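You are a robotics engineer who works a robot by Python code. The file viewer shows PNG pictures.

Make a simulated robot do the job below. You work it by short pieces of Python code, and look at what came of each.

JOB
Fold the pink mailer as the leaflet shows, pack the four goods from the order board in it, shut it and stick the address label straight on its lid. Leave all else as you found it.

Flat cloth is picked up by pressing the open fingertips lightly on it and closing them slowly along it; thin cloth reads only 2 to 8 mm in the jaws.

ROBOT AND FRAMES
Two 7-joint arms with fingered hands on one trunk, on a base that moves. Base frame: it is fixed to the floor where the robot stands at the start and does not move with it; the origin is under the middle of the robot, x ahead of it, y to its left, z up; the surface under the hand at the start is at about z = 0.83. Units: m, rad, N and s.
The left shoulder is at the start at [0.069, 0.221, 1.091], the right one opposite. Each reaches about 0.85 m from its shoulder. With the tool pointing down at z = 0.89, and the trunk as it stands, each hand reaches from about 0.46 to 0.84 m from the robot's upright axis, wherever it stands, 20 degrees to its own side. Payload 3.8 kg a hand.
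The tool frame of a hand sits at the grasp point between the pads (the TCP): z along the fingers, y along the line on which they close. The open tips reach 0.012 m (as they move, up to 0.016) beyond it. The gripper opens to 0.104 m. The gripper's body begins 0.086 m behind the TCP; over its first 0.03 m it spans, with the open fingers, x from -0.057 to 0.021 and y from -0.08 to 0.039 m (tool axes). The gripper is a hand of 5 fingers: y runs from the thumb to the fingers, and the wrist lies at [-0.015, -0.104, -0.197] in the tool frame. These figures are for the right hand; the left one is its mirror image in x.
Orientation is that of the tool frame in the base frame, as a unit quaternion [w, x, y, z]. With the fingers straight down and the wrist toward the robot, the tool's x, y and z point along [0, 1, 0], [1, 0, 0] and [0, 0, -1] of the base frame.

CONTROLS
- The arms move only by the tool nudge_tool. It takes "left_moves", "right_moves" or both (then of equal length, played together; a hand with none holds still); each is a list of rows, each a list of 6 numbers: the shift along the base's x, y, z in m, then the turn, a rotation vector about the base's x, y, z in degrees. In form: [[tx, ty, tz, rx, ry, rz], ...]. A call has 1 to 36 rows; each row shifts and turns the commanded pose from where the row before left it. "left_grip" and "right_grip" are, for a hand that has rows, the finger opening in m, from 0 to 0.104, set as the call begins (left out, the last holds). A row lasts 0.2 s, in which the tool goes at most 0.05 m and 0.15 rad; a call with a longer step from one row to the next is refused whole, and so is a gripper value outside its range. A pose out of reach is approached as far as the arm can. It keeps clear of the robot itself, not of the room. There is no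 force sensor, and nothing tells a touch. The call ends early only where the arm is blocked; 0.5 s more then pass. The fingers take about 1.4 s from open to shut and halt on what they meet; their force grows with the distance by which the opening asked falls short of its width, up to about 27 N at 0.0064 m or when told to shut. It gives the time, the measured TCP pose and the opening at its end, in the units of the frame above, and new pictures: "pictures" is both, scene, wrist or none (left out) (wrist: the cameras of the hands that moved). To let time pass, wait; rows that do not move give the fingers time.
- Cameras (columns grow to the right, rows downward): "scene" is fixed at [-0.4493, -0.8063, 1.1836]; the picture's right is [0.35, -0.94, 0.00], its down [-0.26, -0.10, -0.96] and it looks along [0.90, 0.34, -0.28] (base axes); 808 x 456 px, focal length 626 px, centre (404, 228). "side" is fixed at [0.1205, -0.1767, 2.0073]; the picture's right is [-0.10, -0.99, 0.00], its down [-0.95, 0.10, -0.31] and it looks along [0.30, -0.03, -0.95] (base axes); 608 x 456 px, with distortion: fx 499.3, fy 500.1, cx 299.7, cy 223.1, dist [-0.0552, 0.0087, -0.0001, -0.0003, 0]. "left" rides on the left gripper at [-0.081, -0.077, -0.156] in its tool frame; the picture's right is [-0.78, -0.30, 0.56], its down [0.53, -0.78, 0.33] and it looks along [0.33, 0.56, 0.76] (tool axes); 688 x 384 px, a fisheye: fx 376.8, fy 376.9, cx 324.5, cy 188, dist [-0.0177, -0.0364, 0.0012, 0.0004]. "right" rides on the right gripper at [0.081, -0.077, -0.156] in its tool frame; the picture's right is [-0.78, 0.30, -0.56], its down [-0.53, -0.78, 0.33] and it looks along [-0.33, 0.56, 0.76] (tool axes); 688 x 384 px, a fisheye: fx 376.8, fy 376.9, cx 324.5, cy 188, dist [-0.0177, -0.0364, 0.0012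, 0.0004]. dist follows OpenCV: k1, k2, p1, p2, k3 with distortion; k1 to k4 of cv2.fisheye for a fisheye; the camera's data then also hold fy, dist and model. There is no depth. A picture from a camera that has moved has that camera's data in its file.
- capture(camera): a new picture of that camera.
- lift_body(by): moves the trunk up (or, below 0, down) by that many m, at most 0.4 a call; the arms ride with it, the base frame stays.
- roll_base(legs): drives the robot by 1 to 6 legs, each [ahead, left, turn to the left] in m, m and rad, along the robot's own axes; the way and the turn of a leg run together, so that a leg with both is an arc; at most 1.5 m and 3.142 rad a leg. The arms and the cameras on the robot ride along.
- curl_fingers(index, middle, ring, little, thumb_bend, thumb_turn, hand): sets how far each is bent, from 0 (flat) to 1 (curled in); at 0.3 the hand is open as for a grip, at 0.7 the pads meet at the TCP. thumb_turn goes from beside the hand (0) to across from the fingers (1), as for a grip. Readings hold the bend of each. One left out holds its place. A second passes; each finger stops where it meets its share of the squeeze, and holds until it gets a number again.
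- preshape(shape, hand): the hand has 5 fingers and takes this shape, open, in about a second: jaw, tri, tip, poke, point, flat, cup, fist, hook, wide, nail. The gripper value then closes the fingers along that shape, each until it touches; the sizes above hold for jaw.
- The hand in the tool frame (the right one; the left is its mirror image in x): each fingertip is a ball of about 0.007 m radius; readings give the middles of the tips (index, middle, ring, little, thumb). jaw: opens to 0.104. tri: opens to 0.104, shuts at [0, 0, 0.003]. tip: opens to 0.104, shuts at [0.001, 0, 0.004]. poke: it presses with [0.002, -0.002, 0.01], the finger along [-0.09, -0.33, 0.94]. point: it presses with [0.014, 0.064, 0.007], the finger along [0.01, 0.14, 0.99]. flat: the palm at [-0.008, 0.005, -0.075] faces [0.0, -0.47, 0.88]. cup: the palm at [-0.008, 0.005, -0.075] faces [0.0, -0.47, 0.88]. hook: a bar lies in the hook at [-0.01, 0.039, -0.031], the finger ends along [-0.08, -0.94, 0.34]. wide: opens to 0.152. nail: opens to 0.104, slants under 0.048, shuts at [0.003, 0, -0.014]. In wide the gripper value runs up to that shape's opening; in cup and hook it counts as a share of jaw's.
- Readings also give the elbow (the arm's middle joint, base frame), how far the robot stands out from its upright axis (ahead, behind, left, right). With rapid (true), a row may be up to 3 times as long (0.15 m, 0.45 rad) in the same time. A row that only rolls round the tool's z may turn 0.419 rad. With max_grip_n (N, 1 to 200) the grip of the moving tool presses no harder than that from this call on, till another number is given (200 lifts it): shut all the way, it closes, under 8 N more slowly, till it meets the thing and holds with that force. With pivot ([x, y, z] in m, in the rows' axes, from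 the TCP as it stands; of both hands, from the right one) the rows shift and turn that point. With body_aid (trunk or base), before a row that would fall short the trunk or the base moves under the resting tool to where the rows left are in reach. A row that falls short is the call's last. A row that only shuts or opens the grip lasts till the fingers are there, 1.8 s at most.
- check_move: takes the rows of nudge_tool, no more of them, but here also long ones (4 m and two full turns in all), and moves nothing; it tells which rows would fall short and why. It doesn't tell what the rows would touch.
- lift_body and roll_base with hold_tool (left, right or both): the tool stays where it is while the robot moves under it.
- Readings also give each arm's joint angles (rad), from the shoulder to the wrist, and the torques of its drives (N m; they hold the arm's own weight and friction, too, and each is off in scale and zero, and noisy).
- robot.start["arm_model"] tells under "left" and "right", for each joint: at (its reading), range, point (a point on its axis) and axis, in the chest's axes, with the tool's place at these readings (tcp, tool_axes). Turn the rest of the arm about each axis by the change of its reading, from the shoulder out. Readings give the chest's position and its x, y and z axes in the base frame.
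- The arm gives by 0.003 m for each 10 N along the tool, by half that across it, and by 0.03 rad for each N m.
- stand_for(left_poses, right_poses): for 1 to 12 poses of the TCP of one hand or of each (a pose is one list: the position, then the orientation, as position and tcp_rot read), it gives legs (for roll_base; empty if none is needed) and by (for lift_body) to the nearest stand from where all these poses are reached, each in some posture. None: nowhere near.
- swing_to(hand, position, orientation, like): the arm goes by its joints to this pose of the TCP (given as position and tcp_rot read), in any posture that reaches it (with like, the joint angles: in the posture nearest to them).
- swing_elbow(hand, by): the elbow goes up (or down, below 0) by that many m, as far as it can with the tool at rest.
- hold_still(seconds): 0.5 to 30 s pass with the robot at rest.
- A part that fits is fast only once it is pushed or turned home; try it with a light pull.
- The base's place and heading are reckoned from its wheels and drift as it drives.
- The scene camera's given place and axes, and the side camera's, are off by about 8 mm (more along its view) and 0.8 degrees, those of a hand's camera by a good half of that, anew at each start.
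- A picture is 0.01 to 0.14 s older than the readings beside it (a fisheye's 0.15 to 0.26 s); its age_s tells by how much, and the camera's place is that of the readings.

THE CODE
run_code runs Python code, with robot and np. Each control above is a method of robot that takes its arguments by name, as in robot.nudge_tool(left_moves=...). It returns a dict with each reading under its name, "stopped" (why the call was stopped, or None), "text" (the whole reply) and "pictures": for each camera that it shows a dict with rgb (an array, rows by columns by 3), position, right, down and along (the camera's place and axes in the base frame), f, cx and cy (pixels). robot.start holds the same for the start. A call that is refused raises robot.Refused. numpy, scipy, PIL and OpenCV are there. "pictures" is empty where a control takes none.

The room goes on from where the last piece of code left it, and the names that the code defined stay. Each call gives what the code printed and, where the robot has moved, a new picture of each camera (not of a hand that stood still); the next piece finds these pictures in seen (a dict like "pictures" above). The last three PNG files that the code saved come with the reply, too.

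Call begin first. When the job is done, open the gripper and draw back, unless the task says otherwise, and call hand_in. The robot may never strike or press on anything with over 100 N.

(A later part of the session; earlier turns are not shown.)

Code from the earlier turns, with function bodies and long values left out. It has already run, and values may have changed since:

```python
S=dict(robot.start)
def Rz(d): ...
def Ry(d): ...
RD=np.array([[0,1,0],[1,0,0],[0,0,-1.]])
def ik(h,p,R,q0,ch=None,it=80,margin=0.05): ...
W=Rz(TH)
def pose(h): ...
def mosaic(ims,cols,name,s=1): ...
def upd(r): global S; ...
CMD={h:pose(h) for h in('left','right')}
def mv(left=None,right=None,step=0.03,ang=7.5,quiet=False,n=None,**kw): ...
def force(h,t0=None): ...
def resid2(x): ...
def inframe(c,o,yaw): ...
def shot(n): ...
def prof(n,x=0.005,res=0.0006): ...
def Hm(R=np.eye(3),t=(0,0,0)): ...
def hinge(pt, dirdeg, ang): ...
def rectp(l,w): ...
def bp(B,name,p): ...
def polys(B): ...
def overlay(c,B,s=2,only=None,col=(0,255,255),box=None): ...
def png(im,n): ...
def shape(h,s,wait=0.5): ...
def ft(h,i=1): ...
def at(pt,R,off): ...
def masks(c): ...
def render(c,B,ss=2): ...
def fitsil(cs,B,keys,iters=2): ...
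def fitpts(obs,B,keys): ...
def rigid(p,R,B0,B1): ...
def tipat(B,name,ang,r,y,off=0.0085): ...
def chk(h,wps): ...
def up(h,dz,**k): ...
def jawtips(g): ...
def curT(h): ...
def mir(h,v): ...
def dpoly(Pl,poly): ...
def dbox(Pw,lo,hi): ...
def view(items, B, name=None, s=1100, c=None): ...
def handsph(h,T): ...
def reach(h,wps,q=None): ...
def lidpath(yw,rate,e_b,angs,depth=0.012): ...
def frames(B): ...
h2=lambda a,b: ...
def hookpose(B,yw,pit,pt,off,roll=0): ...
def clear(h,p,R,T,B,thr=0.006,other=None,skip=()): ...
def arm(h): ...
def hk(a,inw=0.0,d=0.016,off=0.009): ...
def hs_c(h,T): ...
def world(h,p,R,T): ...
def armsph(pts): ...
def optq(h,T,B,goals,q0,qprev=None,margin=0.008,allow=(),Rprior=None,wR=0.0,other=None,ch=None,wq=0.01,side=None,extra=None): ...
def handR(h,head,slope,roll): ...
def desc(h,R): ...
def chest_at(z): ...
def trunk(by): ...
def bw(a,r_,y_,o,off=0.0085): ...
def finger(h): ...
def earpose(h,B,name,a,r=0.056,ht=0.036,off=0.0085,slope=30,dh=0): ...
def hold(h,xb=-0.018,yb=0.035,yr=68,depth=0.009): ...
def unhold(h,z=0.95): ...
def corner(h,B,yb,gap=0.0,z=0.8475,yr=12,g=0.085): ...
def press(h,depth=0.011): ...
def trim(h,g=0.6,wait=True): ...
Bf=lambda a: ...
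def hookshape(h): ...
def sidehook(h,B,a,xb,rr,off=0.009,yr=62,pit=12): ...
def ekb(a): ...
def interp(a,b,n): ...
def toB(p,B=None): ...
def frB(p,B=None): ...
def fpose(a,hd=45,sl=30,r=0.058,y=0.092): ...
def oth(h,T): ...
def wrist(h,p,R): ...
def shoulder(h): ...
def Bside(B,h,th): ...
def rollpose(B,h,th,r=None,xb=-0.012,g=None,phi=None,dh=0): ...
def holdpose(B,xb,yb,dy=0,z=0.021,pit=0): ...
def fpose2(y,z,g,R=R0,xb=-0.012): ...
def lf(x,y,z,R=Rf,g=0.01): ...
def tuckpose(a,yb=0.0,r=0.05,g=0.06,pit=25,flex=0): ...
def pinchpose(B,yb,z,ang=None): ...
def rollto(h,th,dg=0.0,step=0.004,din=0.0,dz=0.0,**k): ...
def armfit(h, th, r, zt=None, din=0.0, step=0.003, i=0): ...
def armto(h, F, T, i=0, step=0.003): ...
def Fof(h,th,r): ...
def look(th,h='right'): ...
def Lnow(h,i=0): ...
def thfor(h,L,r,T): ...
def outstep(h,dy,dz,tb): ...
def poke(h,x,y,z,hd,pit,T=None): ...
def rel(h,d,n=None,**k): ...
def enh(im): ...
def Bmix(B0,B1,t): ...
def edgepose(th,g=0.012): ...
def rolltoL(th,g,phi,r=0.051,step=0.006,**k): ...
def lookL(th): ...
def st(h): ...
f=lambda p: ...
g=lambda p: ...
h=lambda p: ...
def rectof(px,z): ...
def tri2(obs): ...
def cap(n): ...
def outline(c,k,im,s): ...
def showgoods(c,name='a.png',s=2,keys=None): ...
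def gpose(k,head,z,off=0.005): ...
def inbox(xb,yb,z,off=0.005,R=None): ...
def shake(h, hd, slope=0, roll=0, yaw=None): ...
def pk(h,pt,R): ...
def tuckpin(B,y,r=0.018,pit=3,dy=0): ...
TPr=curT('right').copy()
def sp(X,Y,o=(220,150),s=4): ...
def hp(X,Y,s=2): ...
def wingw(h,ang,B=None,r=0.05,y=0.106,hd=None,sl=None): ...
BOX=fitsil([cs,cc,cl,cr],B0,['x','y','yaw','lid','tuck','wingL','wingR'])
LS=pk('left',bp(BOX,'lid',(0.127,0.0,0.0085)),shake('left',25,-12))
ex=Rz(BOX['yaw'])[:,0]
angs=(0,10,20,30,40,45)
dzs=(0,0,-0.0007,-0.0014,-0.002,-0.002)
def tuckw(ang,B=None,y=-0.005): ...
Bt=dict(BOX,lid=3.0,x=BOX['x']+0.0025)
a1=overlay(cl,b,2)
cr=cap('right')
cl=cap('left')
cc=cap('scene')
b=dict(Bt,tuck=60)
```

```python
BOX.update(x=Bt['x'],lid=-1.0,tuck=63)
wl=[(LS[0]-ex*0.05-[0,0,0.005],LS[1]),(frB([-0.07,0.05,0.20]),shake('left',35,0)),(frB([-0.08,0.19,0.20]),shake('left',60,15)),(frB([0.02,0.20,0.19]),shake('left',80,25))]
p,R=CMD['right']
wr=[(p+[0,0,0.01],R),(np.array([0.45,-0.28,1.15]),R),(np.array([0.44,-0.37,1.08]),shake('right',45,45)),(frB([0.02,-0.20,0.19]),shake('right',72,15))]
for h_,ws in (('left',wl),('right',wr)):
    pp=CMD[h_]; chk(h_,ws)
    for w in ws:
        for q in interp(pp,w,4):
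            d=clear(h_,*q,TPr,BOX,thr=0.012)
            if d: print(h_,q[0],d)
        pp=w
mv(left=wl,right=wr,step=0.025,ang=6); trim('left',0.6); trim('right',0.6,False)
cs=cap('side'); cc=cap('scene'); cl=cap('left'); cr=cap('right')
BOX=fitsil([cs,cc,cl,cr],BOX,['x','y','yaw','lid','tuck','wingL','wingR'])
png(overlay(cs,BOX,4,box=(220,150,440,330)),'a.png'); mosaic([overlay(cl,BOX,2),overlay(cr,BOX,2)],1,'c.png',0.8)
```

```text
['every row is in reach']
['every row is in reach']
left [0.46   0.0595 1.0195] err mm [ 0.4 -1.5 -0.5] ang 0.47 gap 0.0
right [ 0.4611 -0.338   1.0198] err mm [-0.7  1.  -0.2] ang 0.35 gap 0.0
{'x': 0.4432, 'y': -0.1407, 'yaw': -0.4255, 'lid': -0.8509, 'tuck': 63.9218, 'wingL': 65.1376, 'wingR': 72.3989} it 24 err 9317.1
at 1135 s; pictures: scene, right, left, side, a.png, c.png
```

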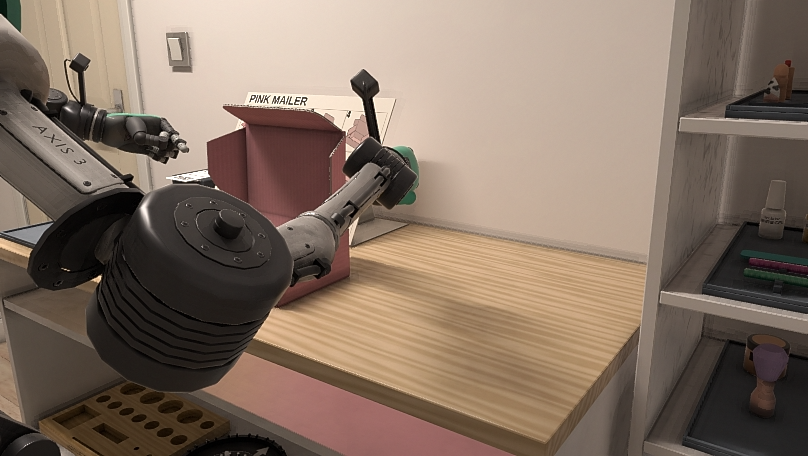

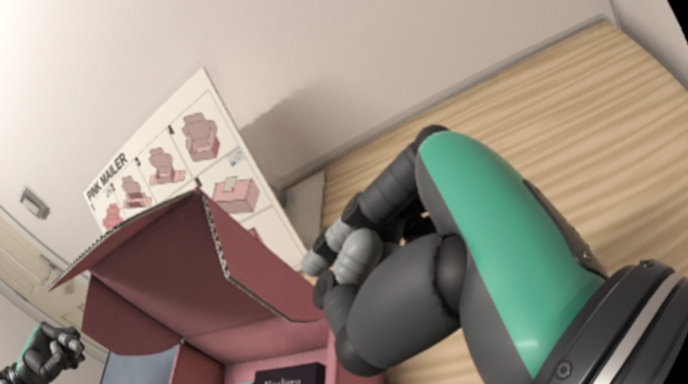

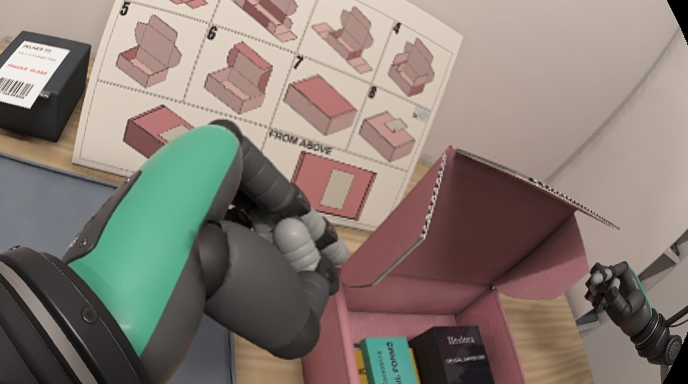

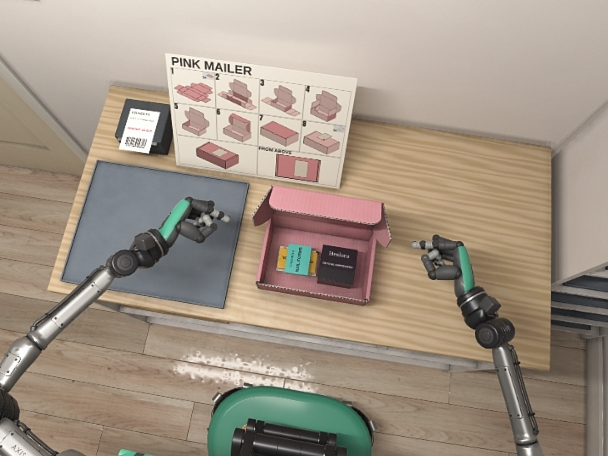

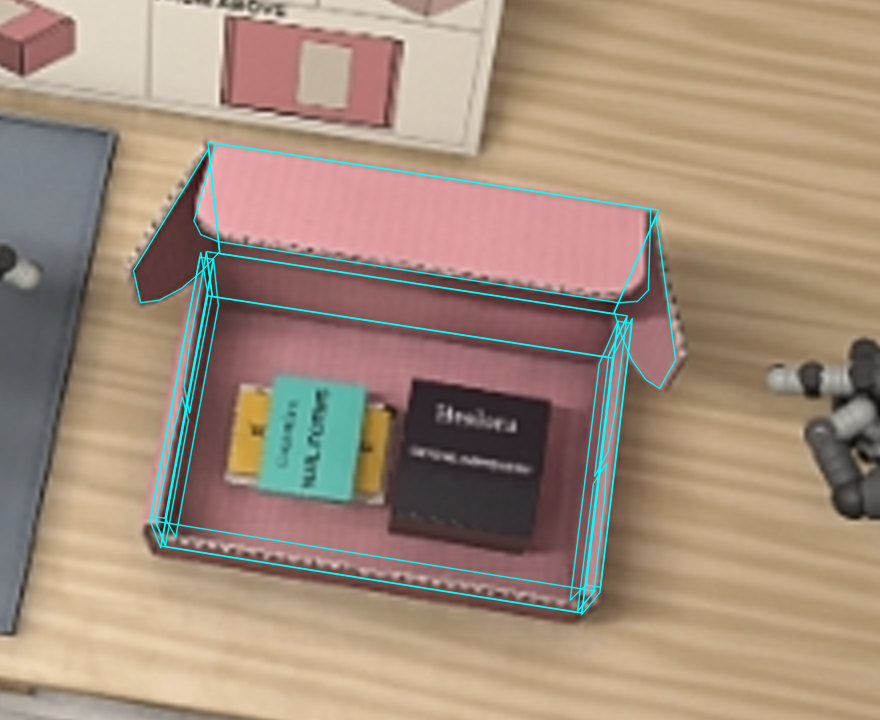

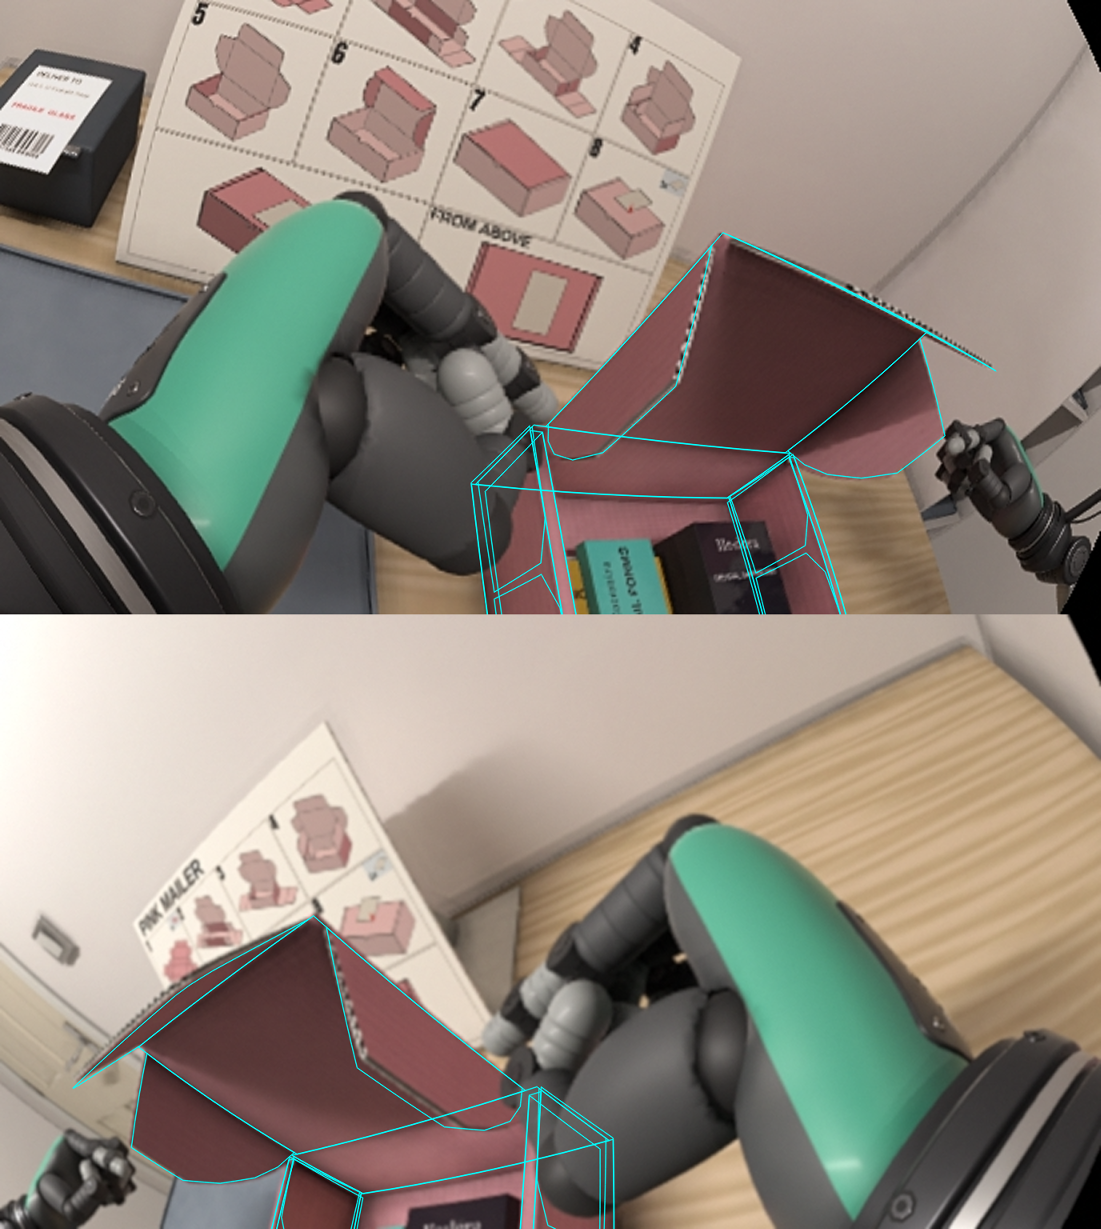

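```python
BOX['wingR']=67; BOX['x']-=0.001
def dw(h,phi,ang,B=None,r=0.043,y=0.110):
    B=dict(B or BOX,lid=phi)
    hd,sl=((78,15) if h=='right' else (70,10))
    return wingw(h,ang,B,r=r,y=y,hd=hd,sl=sl)
for hd,sl in [(80,25),(70,10),(60,15),(55,25),(90,30),(80,40),(60,35)]:
  for h_ in ('left','right'):
    q=np.array(S[h_+'_joint angles']); out=[]
    ws=[wingw(h_,98,dict(BOX,lid=phi),r=0.043,y=0.11,hd=hd,sl=sl) for phi in (0,20,40,58)]
    for w in interp(CMD[h_],ws[0],4)+ws:
        q,e=ik(h_,*w,q); out.append((round(e*1000),round(q[5],2),round(q[3],2)))
    print(hd,sl,h_,out[3:])
```

```text
80 25 left [(0, np.float64(0.02), np.float64(1.78)), (0, np.float64(0.02), np.float64(1.78)), (0, np.float64(0.1), np.float64(1.89)), (0, np.float64(0.15), np.float64(1.94)), (0, np.float64(0.19), np.float64(1.91))]
80 25 right [(0, np.float64(-0.55), np.float64(1.75)), (0, np.float64(-0.55), np.float64(1.75)), (0, np.float64(-0.48), np.float64(1.87)), (0, np.float64(-0.38), np.float64(1.91)), (0, np.float64(-0.3), np.float64(1.89))]
70 10 left [(0, np.float64(0.15), np.float64(1.83)), (0, np.float64(0.15), np.float64(1.83)), (0, np.float64(0.17), np.float64(1.92)), (0, np.float64(0.14), np.float64(1.94)), (0, np.float64(0.01), np.float64(1.89))]
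70 10 right [(0, np.float64(-0.32), np.float64(1.81)), (0, np.float64(-0.32), np.float64(1.81)), (0, np.float64(-0.26), np.float64(1.9)), (0, np.float64(-0.16), np.float64(1.92)), (0, np.float64(-0.02), np.float64(1.87))]
60 15 left [(0, np.float64(0.57), np.float64(1.96)), (0, np.float64(0.57), np.float64(1.96)), (0, np.float64(0.64), np.float64(2.05)), (0, np.float64(0.7), np.float64(2.07)), (0, np.float64(0.75), np.float64(2.02))]
60 15 right [(0, np.float64(-0.55), np.float64(1.94)), (0, np.float64(-0.55), np.float64(1.94)), (0, np.float64(-0.5), np.float64(2.03)), (0, np.float64(-0.41), np.float64(2.05)), (0, np.float64(-0.31), np.float64(2.0))]
55 25 left [(14, np.float64(0.74), np.float64(2.01)), (14, np.float64(0.74), np.float64(2.01)), (7, np.float64(0.84), np.float64(2.12)), (0, np.float64(0.92), np.float64(2.16)), (0, np.float64(0.98), np.float64(2.12))]
55 25 right [(0, np.float64(-0.81), np.float64(2.01)), (0, np.float64(-0.81), np.float64(2.01)), (0, np.float64(-0.78), np.float64(2.11)), (0, np.float64(-0.69), np.float64(2.14)), (0, np.float64(-0.59), np.float64(2.1))]
90 30 left [(0, np.float64(-0.3), np.float64(1.65)), (0, np.float64(-0.3), np.float64(1.65)), (0, np.float64(-0.22), np.float64(1.78)), (0, np.float64(-0.16), np.float64(1.84)), (0, np.float64(-0.15), np.float64(1.82))]
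90 30 right [(0, np.float64(-0.74), np.float64(1.62)), (0, np.float64(-0.74), np.float64(1.62)), (0, np.float64(-0.66), np.float64(1.76)), (0, np.float64(-0.58), np.float64(1.81)), (0, np.float64(-0.52), np.float64(1.8))]
80 40 left [(6, np.float64(0.09), np.float64(1.81)), (6, np.float64(0.09), np.float64(1.81)), (9, np.float64(0.17), np.float64(1.93)), (4, np.float64(0.25), np.float64(2.0)), (0, np.float64(0.31), np.float64(2.0))]
80 40 right [(0, np.float64(-0.79), np.float64(1.8)), (0, np.float64(-0.79), np.float64(1.8)), (0, np.float64(-0.73), np.float64(1.93)), (0, np.float64(-0.65), np.float64(1.99)), (0, np.float64(-0.57), np.float64(1.98))]
60 35 left [(35, np.float64(0.54), np.float64(1.96)), (35, np.float64(0.54), np.float64(1.96)), (30, np.float64(0.65), np.float64(2.08)), (19, np.float64(0.74), np.float64(2.14)), (7, np.float64(0.8), np.float64(2.13))]
60 35 right [(0, np.float64(-0.93), np.float64(1.99)), (0, np.float64(-0.93), np.float64(1.99)), (0, np.float64(-0.9), np.float64(2.1)), (0, np.float64(-0.84), np.float64(2.14)), (0, np.float64(-0.75), np.float64(2.12))]
at 1135 s; pictures: none, as the robot has not moved
```

```python
print(S['left_joint angles'],W.T@np.array(S['left_elbow']),S['right_joint angles'],W.T@np.array(S['right_elbow']))
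upd(robot.swing_elbow(hand='left',by=-0.10))
print(S['left_joint angles'],W.T@np.array(S['left_elbow']), pose('left')[0]-CMD['left'][0])
for hd,sl in [(80,25),(75,20),(70,25),(85,25)]:
  for h_ in ('left','right'):
    q=np.array(S[h_+'_joint angles']); out=[]
    ws=[wingw(h_,98,dict(BOX,lid=phi),r=0.043,y=0.11,hd=hd,sl=sl) for phi in (0,20,40,58)]
    for w in interp(CMD[h_],ws[0],4)+ws:
        q,e=ik(h_,*w,q); out.append([round(e*1000),float(round(q[5],2))])
    print(hd,sl,h_,out[4:],q.round(2))
```

```text
[1.14, 1.307, -1.386, 1.798, 2.473, -0.182, 0.15] [0.0329 0.3569 1.1804] [0.274, 0.927, -0.332, 1.805, 1.623, -0.372, 0.712] [-0.008  -0.5891  1.0484]
[0.344, 1.028, -0.365, 1.794, 1.66, -0.506, 0.654] [0.0105 0.329  1.0804] [ 0.0004 -0.0014 -0.001 ]
80 25 left [[0, -0.52], [0, -0.44], [0, -0.35], [0, -0.26]] [ 0.24  0.98 -0.57  1.91  1.24 -0.26  0.93]
80 25 right [[0, -0.55], [0, -0.47], [0, -0.38], [0, -0.3]] [ 0.27  0.93 -0.58  1.89  1.24 -0.3   0.9 ]
75 20 left [[0, -0.43], [0, -0.36], [0, -0.28], [0, -0.18]] [ 0.13  0.92 -0.51  1.93  1.   -0.18  1.17]
75 20 right [[0, -0.46], [0, -0.4], [0, -0.31], [0, -0.21]] [ 0.17  0.88 -0.53  1.91  1.03 -0.21  1.11]
70 25 left [[0, -0.56], [0, -0.52], [0, -0.45], [0, -0.37]] [ 0.06  0.84 -0.4   2.01  0.55 -0.37  1.5 ]
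70 25 right [[0, -0.59], [0, -0.55], [0, -0.48], [0, -0.39]] [ 0.09  0.79 -0.42  2.    0.6  -0.39  1.43]
85 25 left [[0, -0.59], [0, -0.51], [0, -0.43], [0, -0.37]] [ 0.24  0.92 -0.51  1.84  1.59 -0.37  0.54]
85 25 right [[0, -0.61], [0, -0.54], [0, -0.45], [0, -0.4]] [ 0.27  0.88 -0.53  1.83  1.55 -0.4   0.55]
at 1136 s; pictures: scene, side
```

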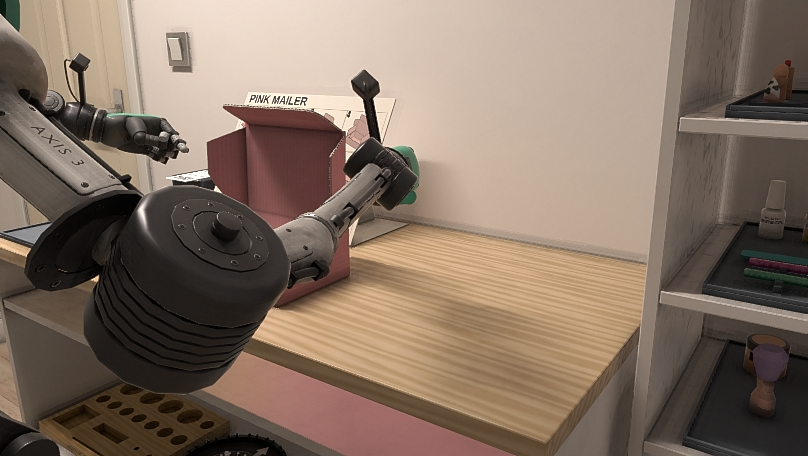

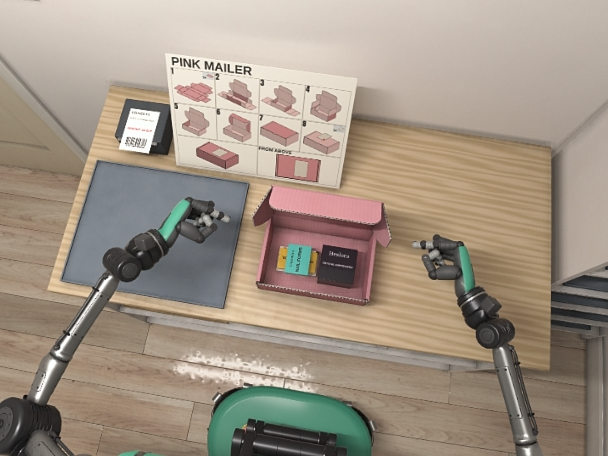

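```python
def dw(h,phi,ang,B=None,r=0.043,y=0.110): return wingw(h,ang,dict(B or BOX,lid=phi),r=r,y=y,hd=70,sl=25)
for phi in (-1,30,58):
    for h_ in ('left','right'): print(phi,h_,clear(h_,*dw(h_,phi,98),TPr,dict(BOX,lid=phi,wingL=98,wingR=98),thr=0.012))
ph=BOX['lid']
mv(left=[dw('left',ph,50)],right=[dw('right',ph,50)],step=0.015,ang=4); trim('left',0.6); trim('right',0.6,False)
A=(65,75,85,93,99)
mv(left=[dw('left',ph,a) for a in A],right=[dw('right',ph,a) for a in A],step=0.004)
def look4(b,extra=True):
    global cs,cc,cl,cr
    cs=cap('side'); cc=cap('scene'); cl=cap('left'); cr=cap('right')
    png(overlay(cs,b,4,box=(220,150,440,330)),'a.png'); mosaic([overlay(cl,b,2),overlay(cr,b,2)],1,'c.png',0.8)
look4(dict(BOX,wingL=97,wingR=97))
```

```text
-1 left {'index_tip/wingL': 1}
-1 right {'index_tip/wingR': 0}
30 left {'index_tip/wingL': 1}
30 right {'index_tip/wingR': 0}
58 left {'index_tip/wingL': 1}
58 right {'index_tip/wingR': 0}
left [0.5012 0.0117 1.018 ] err mm [ 1.9 -0.1 -2.6] ang 0.35 gap 0.0
right [ 0.4995 -0.294   1.0209] err mm [ 1.6 -0.9  0.8] ang 0.53 gap 0.0
left [ 0.4832 -0.0188  1.0215] err mm [0.4 1.8 0.2] ang 0.35 gap 0.0
right [ 0.4821 -0.2621  1.0218] err mm [ 0.3 -1.7  1. ] ang 0.36 gap 0.0
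at 1141 s; pictures: scene, right, left, side, a.png, c.png
```

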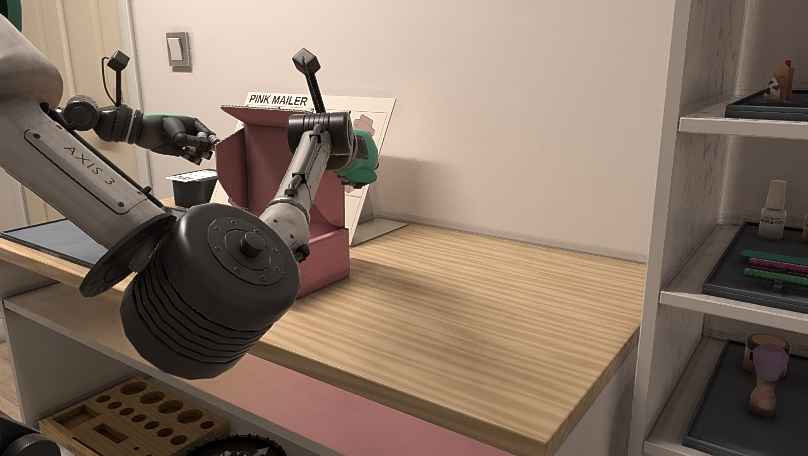

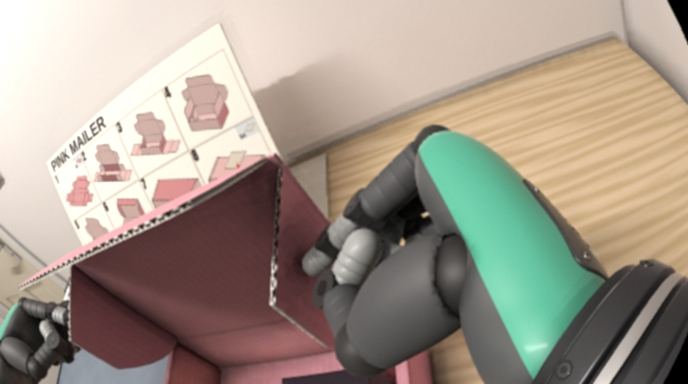

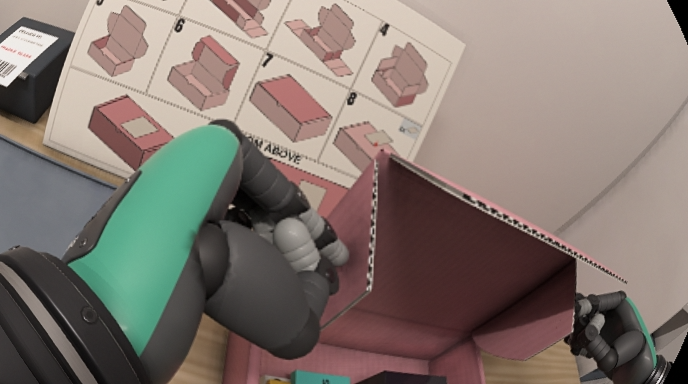

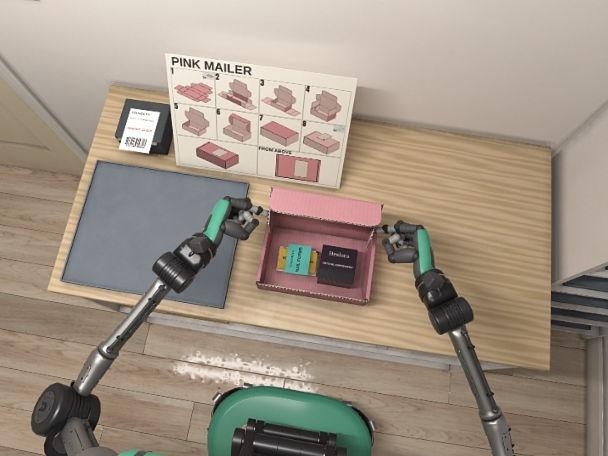

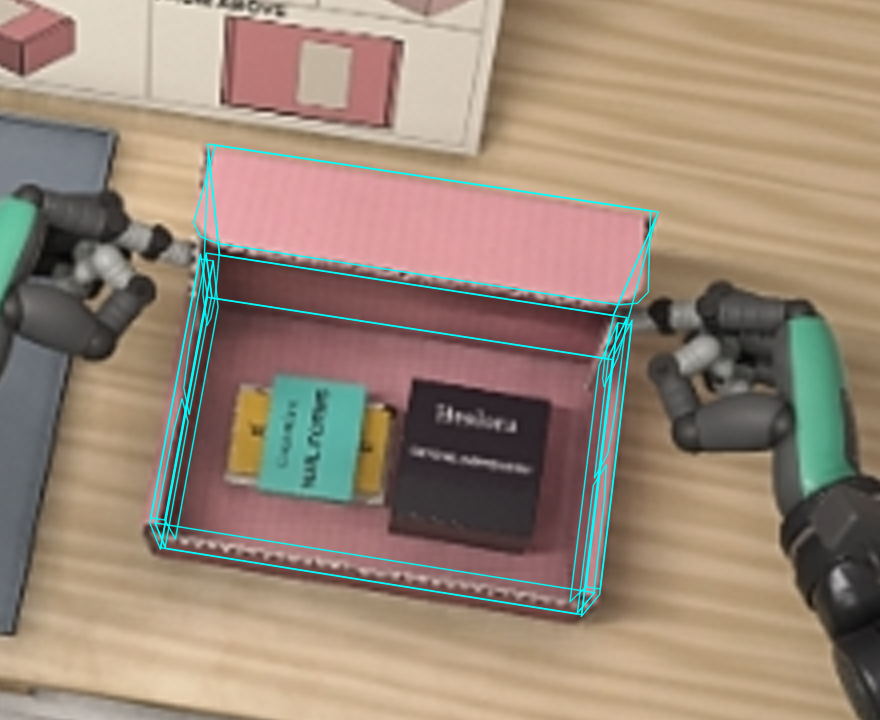

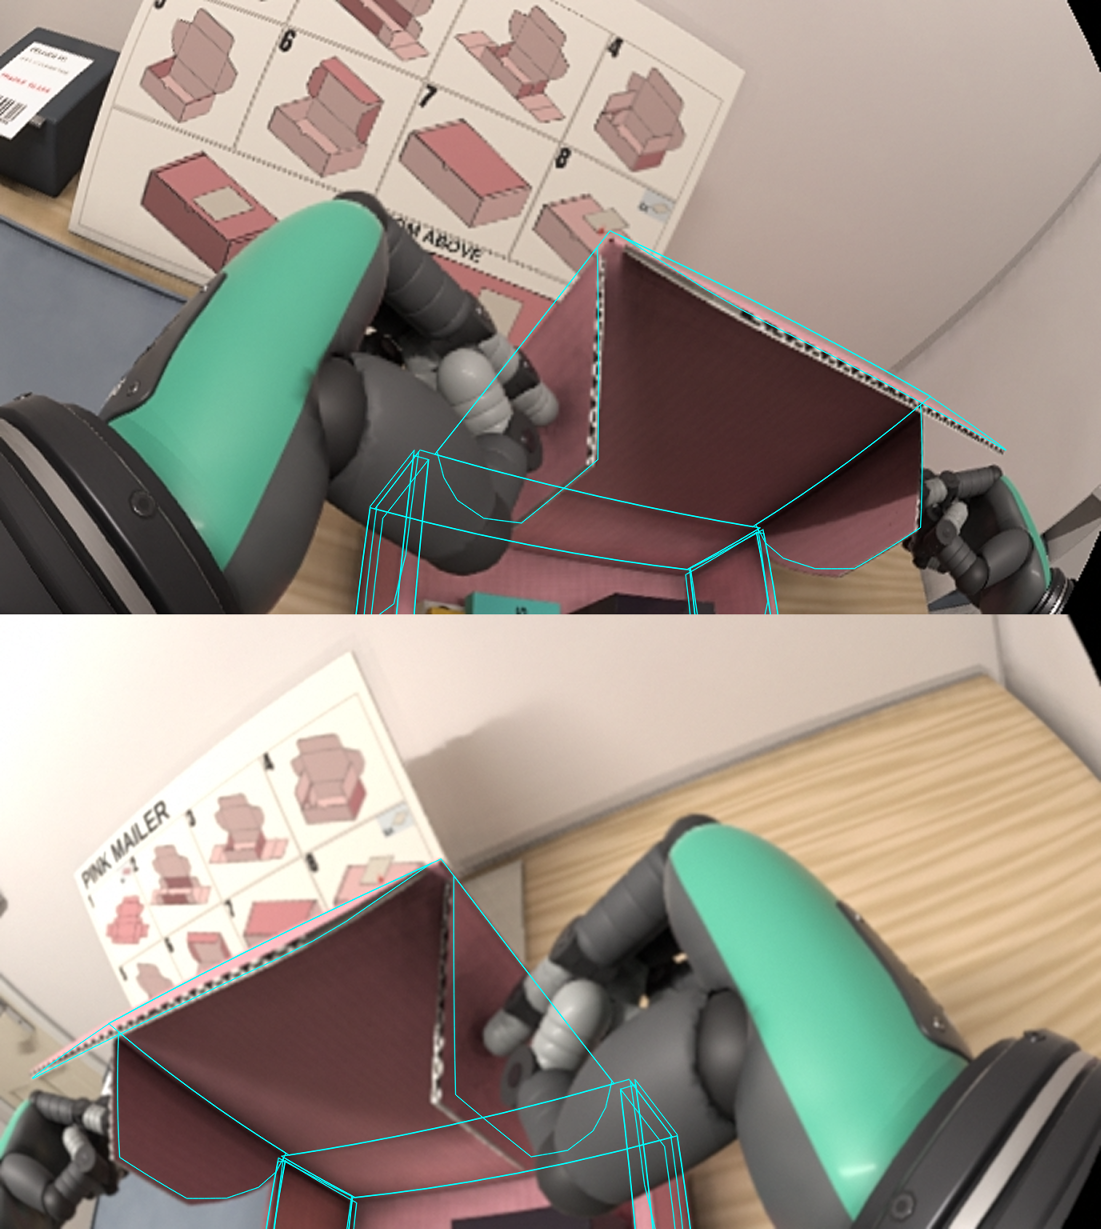

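```python
AL,AR=102.5,97.5
mv(left=[dw('left',ph,AL)],right=[dw('right',ph,AR)],step=0.002,quiet=True)
Pp=(3,7,11,15)
mv(left=[dw('left',a,AL) for a in Pp],right=[dw('right',a,AR) for a in Pp],step=0.004)
look4(dict(BOX,lid=15,wingL=97,wingR=97))
```

```text
left [ 0.4541 -0.0225  1.0094] err mm [0.3 0.6 3.1] ang 0.27 gap 0.0
right [ 0.4532 -0.2617  1.0053] err mm [ 0.4 -0.2 -0.5] ang 0.3 gap 0.0
at 1145 s; pictures: scene, right, left, side, a.png, c.png
```

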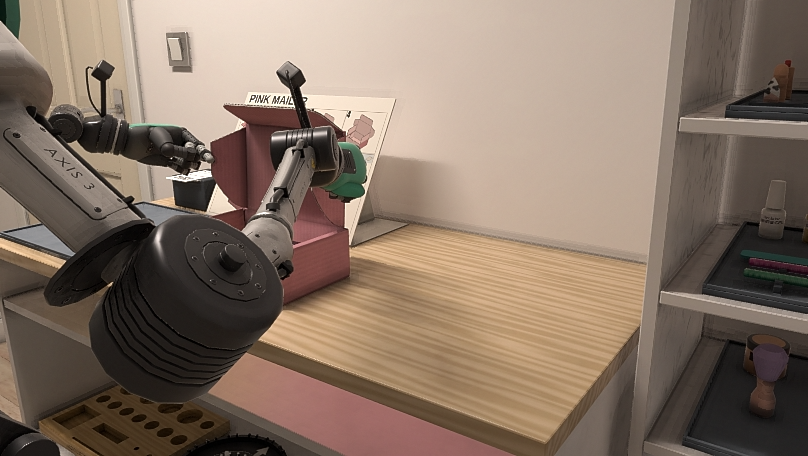

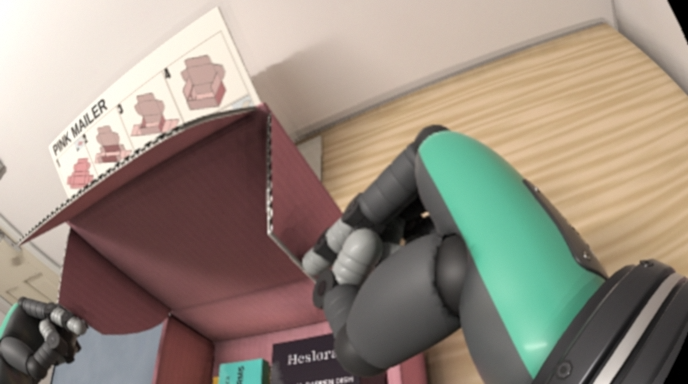

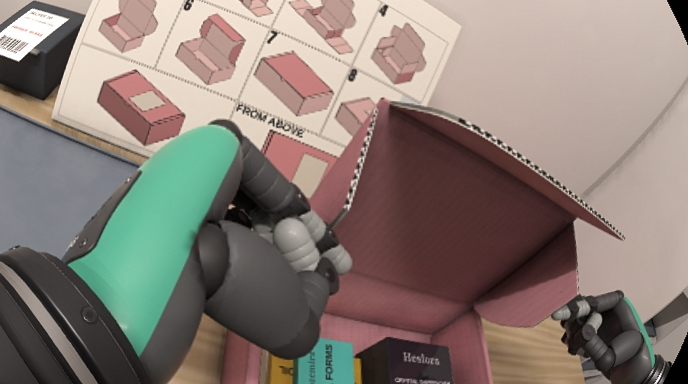

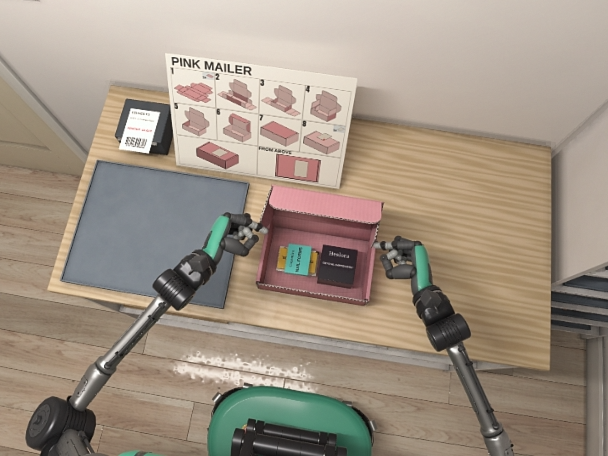

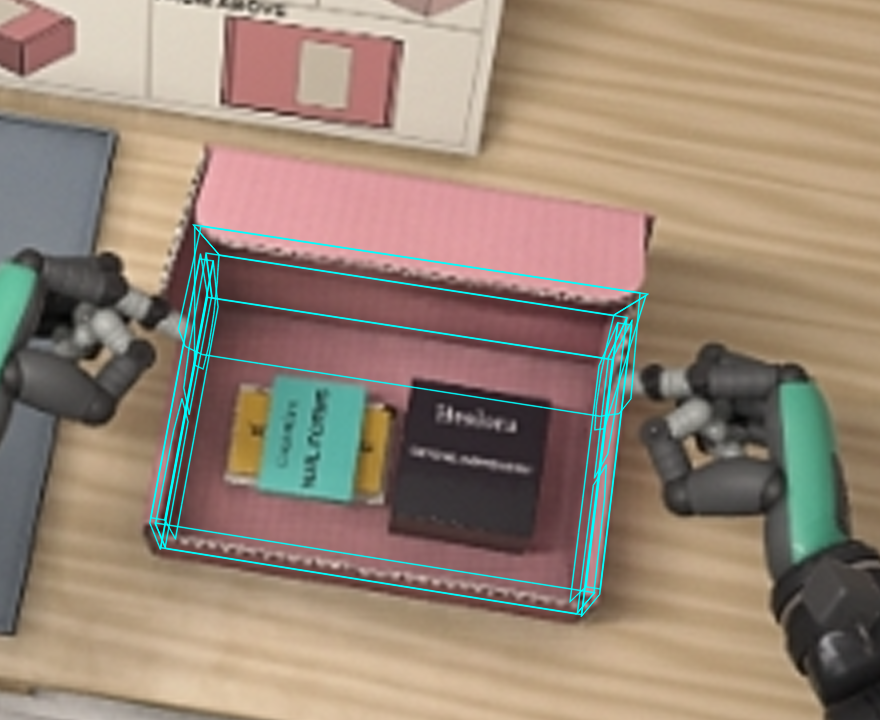

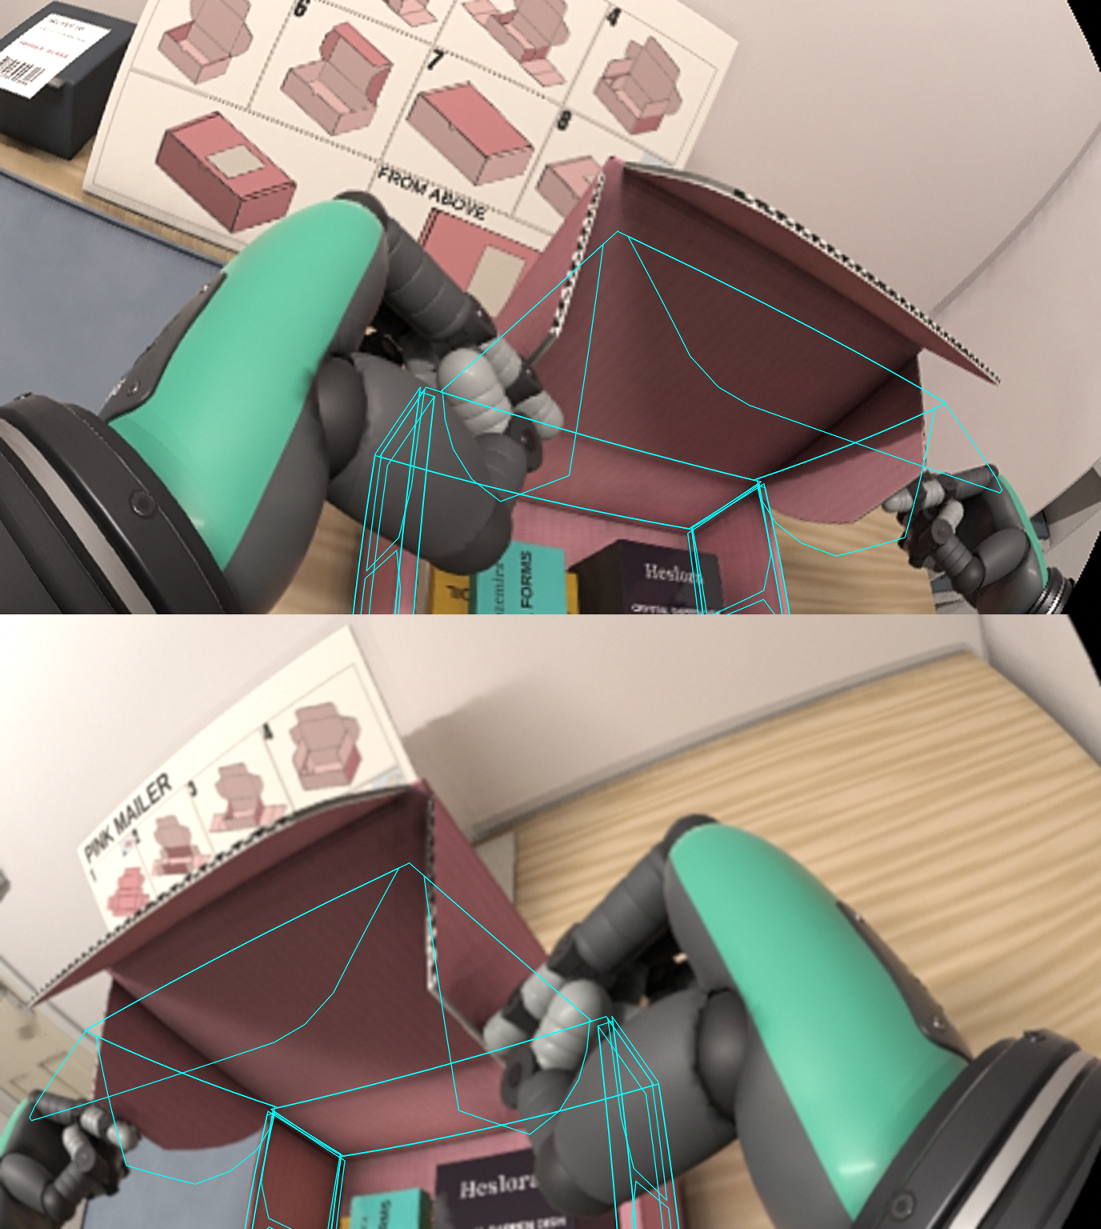

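```python
pl,Rl=CMD['left']; pr,Rr=CMD['right']
mv(left=[(pl+[-0.008,0.02,0],Rl),(pl+[-0.01,0.07,0.01],Rl)],right=[(pr+[-0.008,-0.02,0],Rr),(pr+[-0.01,-0.07,0.01],Rr)],step=0.008)
look4(BOX)
```

```text
left [0.4428 0.0466 1.0171] err mm [-1.  -0.3  0.8] ang 0.27 gap 0.0
right [ 0.4439 -0.3302  1.0164] err mm [1.  1.3 0.6] ang 0.27 gap 0.0
at 1148 s; pictures: scene, right, left, side, a.png, c.png
```

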